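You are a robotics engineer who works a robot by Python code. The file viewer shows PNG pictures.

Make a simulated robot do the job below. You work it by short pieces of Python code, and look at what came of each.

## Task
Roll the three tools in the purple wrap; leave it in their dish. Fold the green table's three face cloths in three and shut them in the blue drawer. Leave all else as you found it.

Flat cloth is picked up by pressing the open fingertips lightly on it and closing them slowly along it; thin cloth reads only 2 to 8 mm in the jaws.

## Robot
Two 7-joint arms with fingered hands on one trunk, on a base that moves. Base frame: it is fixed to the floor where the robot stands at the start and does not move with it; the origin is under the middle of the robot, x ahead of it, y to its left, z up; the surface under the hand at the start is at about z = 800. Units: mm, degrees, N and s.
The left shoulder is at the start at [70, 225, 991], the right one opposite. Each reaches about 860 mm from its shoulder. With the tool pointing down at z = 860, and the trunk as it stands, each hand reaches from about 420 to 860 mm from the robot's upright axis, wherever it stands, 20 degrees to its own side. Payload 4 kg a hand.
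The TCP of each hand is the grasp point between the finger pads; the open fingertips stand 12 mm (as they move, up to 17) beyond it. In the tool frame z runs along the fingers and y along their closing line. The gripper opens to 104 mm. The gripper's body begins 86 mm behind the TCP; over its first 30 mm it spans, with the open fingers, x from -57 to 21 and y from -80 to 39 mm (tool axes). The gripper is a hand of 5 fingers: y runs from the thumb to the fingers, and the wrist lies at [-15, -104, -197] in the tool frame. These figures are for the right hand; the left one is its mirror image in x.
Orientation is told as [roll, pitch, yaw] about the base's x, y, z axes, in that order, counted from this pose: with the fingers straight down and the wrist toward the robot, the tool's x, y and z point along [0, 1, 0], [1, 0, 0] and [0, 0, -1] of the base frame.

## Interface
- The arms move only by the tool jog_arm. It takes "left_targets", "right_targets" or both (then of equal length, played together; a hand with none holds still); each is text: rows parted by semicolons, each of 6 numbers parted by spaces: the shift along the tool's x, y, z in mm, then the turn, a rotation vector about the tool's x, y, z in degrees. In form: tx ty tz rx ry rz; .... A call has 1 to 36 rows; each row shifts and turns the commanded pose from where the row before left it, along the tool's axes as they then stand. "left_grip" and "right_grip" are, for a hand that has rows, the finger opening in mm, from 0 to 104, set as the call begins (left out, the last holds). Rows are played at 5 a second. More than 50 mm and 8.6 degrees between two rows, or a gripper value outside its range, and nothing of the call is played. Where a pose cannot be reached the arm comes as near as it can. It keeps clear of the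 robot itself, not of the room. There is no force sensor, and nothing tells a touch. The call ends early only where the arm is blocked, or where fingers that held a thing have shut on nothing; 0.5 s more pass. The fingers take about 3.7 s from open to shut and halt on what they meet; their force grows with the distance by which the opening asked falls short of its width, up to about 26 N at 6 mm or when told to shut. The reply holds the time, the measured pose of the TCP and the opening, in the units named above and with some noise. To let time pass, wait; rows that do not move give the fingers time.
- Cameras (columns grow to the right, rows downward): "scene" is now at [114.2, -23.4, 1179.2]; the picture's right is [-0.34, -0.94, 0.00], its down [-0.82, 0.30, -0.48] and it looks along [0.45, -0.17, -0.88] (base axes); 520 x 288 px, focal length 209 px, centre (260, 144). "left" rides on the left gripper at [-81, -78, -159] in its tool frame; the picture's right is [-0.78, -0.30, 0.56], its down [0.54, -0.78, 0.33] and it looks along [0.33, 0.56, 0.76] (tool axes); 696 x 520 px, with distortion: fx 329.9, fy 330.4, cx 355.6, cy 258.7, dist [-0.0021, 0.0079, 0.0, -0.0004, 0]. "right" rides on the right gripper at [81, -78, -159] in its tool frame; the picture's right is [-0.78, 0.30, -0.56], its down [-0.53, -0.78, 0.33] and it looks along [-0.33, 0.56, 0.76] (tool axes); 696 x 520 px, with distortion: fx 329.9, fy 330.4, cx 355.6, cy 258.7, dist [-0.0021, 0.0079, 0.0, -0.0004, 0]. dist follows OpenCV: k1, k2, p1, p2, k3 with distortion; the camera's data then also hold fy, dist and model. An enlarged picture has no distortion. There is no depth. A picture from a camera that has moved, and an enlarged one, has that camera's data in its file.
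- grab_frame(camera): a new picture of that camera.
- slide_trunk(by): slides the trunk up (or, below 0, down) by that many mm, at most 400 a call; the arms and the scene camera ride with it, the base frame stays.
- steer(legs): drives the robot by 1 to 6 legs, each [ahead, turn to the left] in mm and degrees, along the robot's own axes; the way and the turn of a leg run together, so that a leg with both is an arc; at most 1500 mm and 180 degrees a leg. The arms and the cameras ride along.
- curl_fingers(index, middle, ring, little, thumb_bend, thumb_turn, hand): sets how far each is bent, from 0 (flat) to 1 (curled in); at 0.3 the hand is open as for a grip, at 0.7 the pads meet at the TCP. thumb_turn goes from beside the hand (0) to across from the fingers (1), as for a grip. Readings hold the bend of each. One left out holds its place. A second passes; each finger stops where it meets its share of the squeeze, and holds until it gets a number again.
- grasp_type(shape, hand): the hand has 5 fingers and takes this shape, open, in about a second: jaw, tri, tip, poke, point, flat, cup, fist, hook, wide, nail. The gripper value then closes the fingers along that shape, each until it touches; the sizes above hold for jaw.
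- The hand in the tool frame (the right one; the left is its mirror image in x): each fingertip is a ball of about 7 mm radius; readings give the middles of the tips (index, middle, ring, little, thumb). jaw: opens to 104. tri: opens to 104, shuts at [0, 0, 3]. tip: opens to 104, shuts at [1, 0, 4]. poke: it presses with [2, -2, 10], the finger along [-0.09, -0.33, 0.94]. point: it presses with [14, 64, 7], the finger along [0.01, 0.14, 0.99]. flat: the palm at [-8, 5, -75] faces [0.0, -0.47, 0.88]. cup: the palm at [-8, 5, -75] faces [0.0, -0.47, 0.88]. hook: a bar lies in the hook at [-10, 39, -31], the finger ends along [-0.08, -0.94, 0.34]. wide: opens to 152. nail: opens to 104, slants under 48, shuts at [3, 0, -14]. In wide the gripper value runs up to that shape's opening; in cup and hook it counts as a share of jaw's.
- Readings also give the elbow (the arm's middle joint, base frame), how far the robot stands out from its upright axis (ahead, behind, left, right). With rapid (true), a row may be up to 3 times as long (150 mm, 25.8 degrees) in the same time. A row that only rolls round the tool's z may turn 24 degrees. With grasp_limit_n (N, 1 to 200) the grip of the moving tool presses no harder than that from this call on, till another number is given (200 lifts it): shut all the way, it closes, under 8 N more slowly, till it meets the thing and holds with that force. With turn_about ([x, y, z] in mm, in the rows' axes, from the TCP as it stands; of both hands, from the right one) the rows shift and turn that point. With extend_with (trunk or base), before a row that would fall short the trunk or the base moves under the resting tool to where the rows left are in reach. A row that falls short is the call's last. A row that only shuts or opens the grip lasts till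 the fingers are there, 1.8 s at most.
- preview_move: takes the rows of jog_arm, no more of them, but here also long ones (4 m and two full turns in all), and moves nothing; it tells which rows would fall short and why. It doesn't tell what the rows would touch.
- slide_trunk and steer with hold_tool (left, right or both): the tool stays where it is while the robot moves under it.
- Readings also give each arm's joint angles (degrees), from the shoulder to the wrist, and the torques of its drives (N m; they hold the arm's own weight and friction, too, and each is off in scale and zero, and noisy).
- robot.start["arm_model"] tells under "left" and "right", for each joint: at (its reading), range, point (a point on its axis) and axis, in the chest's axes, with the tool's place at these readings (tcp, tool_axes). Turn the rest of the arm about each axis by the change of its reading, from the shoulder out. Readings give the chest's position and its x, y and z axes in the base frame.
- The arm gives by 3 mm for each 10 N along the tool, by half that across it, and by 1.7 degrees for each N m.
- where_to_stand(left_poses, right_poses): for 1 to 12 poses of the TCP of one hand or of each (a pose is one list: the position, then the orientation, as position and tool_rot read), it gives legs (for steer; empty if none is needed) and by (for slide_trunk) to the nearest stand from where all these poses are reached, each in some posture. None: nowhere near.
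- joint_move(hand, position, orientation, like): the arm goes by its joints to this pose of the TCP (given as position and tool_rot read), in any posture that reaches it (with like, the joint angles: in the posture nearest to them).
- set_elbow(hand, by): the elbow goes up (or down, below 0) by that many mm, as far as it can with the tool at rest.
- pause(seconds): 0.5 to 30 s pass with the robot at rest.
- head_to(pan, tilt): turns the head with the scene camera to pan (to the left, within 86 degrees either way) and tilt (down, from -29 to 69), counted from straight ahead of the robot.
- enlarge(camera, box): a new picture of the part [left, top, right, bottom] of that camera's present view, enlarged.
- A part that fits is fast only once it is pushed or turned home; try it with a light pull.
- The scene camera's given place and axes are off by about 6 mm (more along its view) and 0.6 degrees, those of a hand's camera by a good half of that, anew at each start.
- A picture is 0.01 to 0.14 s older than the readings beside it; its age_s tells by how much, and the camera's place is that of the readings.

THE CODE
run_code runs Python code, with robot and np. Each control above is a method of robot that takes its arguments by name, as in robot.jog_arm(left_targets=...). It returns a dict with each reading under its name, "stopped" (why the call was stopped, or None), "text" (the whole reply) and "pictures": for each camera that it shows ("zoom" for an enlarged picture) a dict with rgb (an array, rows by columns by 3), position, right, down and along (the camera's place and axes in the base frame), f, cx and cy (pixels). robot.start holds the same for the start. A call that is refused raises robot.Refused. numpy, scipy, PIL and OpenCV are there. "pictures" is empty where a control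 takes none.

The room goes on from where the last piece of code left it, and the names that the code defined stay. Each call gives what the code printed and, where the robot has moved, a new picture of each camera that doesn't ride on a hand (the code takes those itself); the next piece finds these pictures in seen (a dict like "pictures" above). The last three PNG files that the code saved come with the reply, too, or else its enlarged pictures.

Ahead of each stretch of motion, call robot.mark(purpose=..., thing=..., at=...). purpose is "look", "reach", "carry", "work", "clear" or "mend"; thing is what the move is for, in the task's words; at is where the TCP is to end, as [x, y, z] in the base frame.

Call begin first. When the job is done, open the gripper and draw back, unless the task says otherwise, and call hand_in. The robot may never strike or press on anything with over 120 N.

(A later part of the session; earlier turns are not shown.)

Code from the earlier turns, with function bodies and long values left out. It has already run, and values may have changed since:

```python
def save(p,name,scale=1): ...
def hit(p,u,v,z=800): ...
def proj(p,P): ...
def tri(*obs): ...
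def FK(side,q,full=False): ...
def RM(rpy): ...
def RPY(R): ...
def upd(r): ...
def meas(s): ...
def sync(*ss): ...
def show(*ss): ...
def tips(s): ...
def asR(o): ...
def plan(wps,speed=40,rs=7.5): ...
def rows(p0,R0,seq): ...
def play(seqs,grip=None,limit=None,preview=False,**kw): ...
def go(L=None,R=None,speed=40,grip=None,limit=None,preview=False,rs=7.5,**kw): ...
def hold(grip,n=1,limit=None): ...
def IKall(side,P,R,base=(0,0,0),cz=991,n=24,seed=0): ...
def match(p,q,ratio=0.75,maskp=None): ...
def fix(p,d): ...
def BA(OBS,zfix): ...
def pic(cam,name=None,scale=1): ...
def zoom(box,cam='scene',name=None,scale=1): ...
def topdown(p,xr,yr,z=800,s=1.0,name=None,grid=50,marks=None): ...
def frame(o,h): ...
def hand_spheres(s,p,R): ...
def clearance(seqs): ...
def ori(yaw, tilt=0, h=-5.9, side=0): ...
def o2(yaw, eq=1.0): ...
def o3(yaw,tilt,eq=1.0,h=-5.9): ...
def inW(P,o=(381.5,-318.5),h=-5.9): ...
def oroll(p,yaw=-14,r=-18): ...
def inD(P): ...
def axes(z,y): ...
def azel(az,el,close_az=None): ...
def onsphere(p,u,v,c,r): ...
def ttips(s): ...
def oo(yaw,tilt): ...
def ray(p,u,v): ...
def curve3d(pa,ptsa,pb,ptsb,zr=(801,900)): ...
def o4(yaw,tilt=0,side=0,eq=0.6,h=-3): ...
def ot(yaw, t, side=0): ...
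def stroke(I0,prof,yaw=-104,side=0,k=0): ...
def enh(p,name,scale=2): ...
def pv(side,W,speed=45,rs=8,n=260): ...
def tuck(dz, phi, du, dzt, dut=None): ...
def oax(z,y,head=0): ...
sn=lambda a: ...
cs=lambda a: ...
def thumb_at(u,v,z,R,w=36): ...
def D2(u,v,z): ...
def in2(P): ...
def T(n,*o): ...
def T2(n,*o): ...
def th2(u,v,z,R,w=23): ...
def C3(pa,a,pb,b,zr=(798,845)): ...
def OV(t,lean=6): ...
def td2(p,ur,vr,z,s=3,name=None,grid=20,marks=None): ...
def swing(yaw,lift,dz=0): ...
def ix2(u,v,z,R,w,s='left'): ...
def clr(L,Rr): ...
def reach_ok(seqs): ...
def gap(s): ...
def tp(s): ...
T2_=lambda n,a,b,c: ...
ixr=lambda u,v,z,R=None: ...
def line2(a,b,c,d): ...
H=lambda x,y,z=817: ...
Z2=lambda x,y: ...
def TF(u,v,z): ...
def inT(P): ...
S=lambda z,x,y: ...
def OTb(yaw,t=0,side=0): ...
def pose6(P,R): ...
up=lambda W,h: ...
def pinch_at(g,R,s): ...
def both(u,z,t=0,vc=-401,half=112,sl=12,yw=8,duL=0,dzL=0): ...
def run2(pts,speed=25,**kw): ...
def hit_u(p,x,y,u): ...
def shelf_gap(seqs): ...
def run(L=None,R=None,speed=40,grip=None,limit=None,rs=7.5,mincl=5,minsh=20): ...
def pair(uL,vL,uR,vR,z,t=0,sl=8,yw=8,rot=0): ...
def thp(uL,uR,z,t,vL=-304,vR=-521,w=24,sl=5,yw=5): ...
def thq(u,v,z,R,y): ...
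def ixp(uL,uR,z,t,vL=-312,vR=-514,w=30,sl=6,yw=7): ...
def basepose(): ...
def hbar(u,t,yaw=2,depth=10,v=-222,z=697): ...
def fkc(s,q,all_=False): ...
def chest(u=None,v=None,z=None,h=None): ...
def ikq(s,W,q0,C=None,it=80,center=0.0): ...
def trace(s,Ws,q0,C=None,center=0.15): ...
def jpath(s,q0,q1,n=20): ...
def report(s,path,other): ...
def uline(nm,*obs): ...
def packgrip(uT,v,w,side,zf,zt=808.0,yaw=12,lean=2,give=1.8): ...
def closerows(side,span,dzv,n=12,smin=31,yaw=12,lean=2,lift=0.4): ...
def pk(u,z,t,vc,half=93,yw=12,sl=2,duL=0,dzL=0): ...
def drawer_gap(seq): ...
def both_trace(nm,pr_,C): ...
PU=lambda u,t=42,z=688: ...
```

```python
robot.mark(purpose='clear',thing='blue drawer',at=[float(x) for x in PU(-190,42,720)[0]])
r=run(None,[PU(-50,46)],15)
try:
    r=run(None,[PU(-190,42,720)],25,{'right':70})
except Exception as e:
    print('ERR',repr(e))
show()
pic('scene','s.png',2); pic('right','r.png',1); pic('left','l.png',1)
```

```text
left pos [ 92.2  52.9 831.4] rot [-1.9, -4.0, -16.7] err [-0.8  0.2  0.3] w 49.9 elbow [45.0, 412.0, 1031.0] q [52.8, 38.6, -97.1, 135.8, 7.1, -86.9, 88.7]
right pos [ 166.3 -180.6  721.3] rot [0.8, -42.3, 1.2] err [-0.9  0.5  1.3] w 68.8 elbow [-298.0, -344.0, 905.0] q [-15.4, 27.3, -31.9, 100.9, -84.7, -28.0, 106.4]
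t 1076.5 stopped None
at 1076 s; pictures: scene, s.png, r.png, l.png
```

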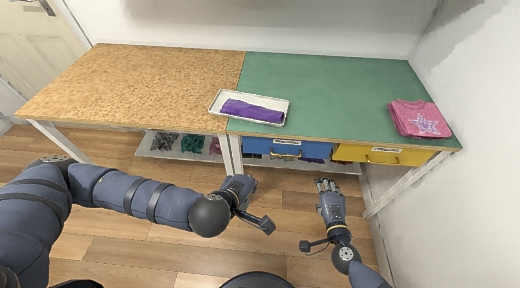

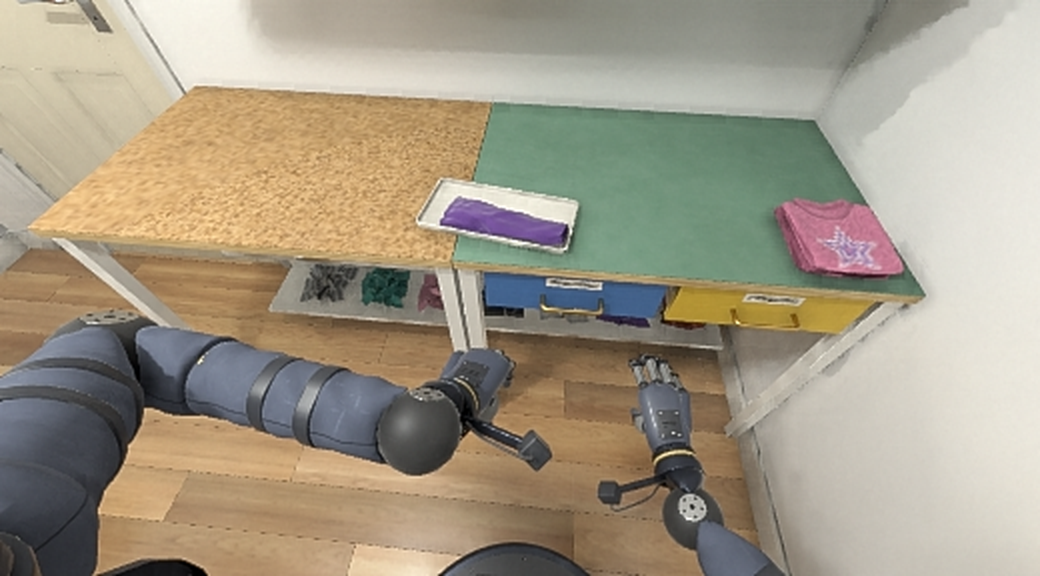

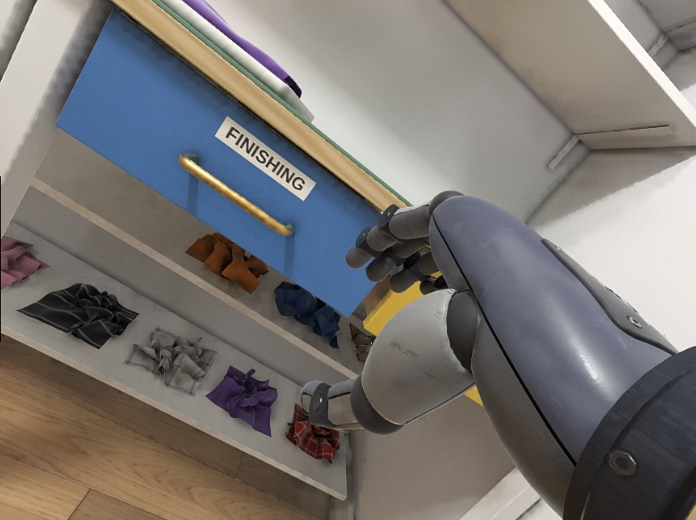

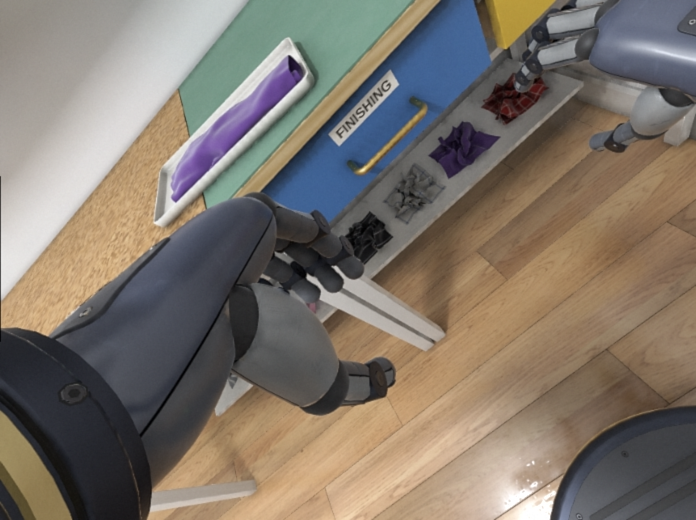

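```python
zoom([225,120,445,185],'scene','z1.png',2)
zoom([200,78,305,136],'scene','z2.png',2)
zoom([140,20,340,240],'left','z3.png',1)
```

```text
at 1076 s; pictures: z1.png, z2.png, z3.png
```

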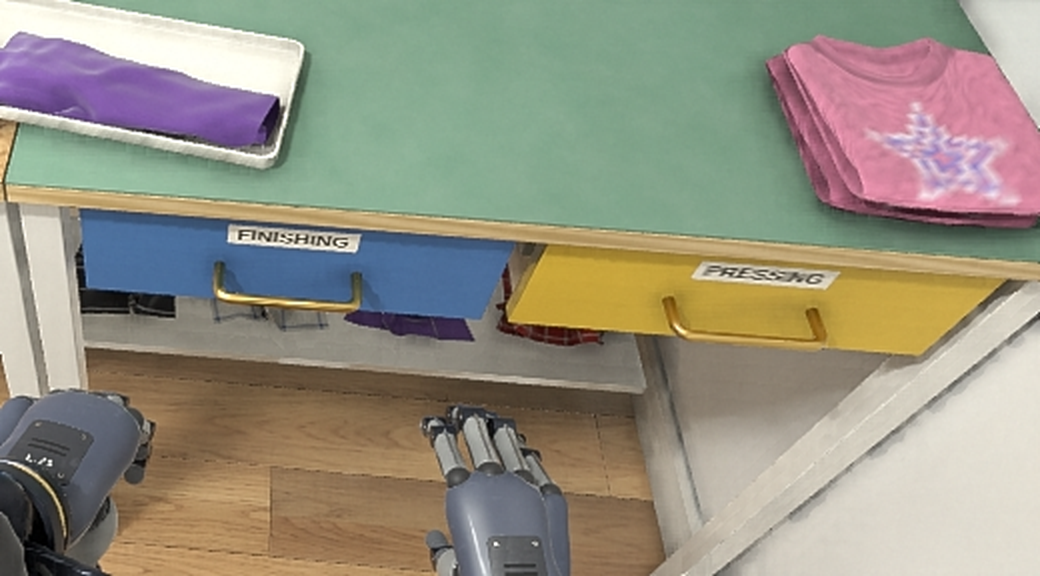

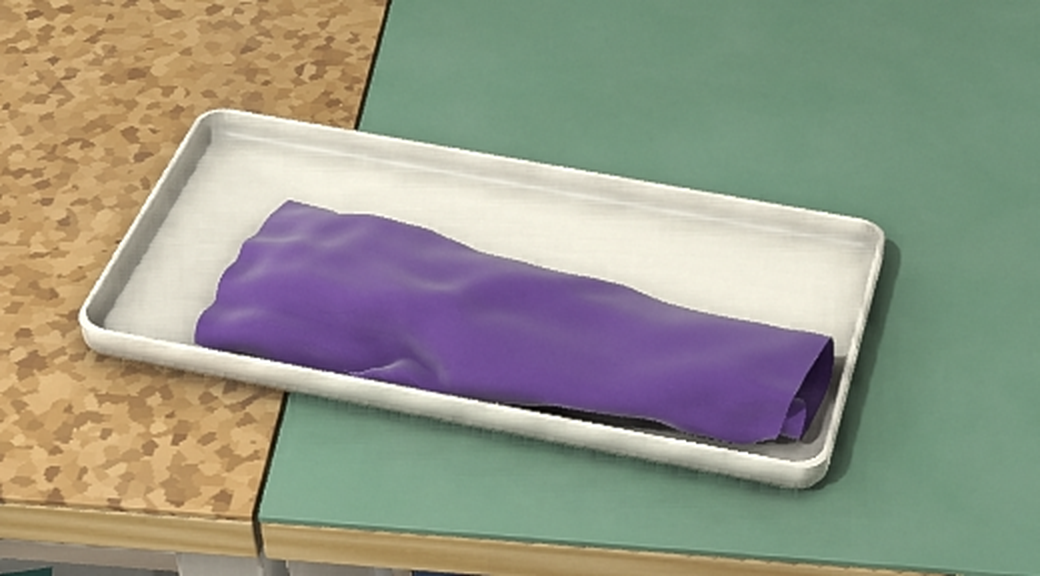

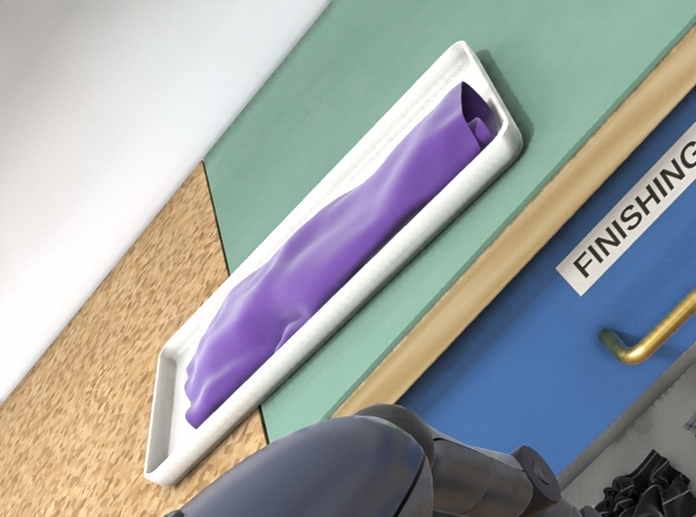

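Request:
hand_in()

```text
Handed in.
```

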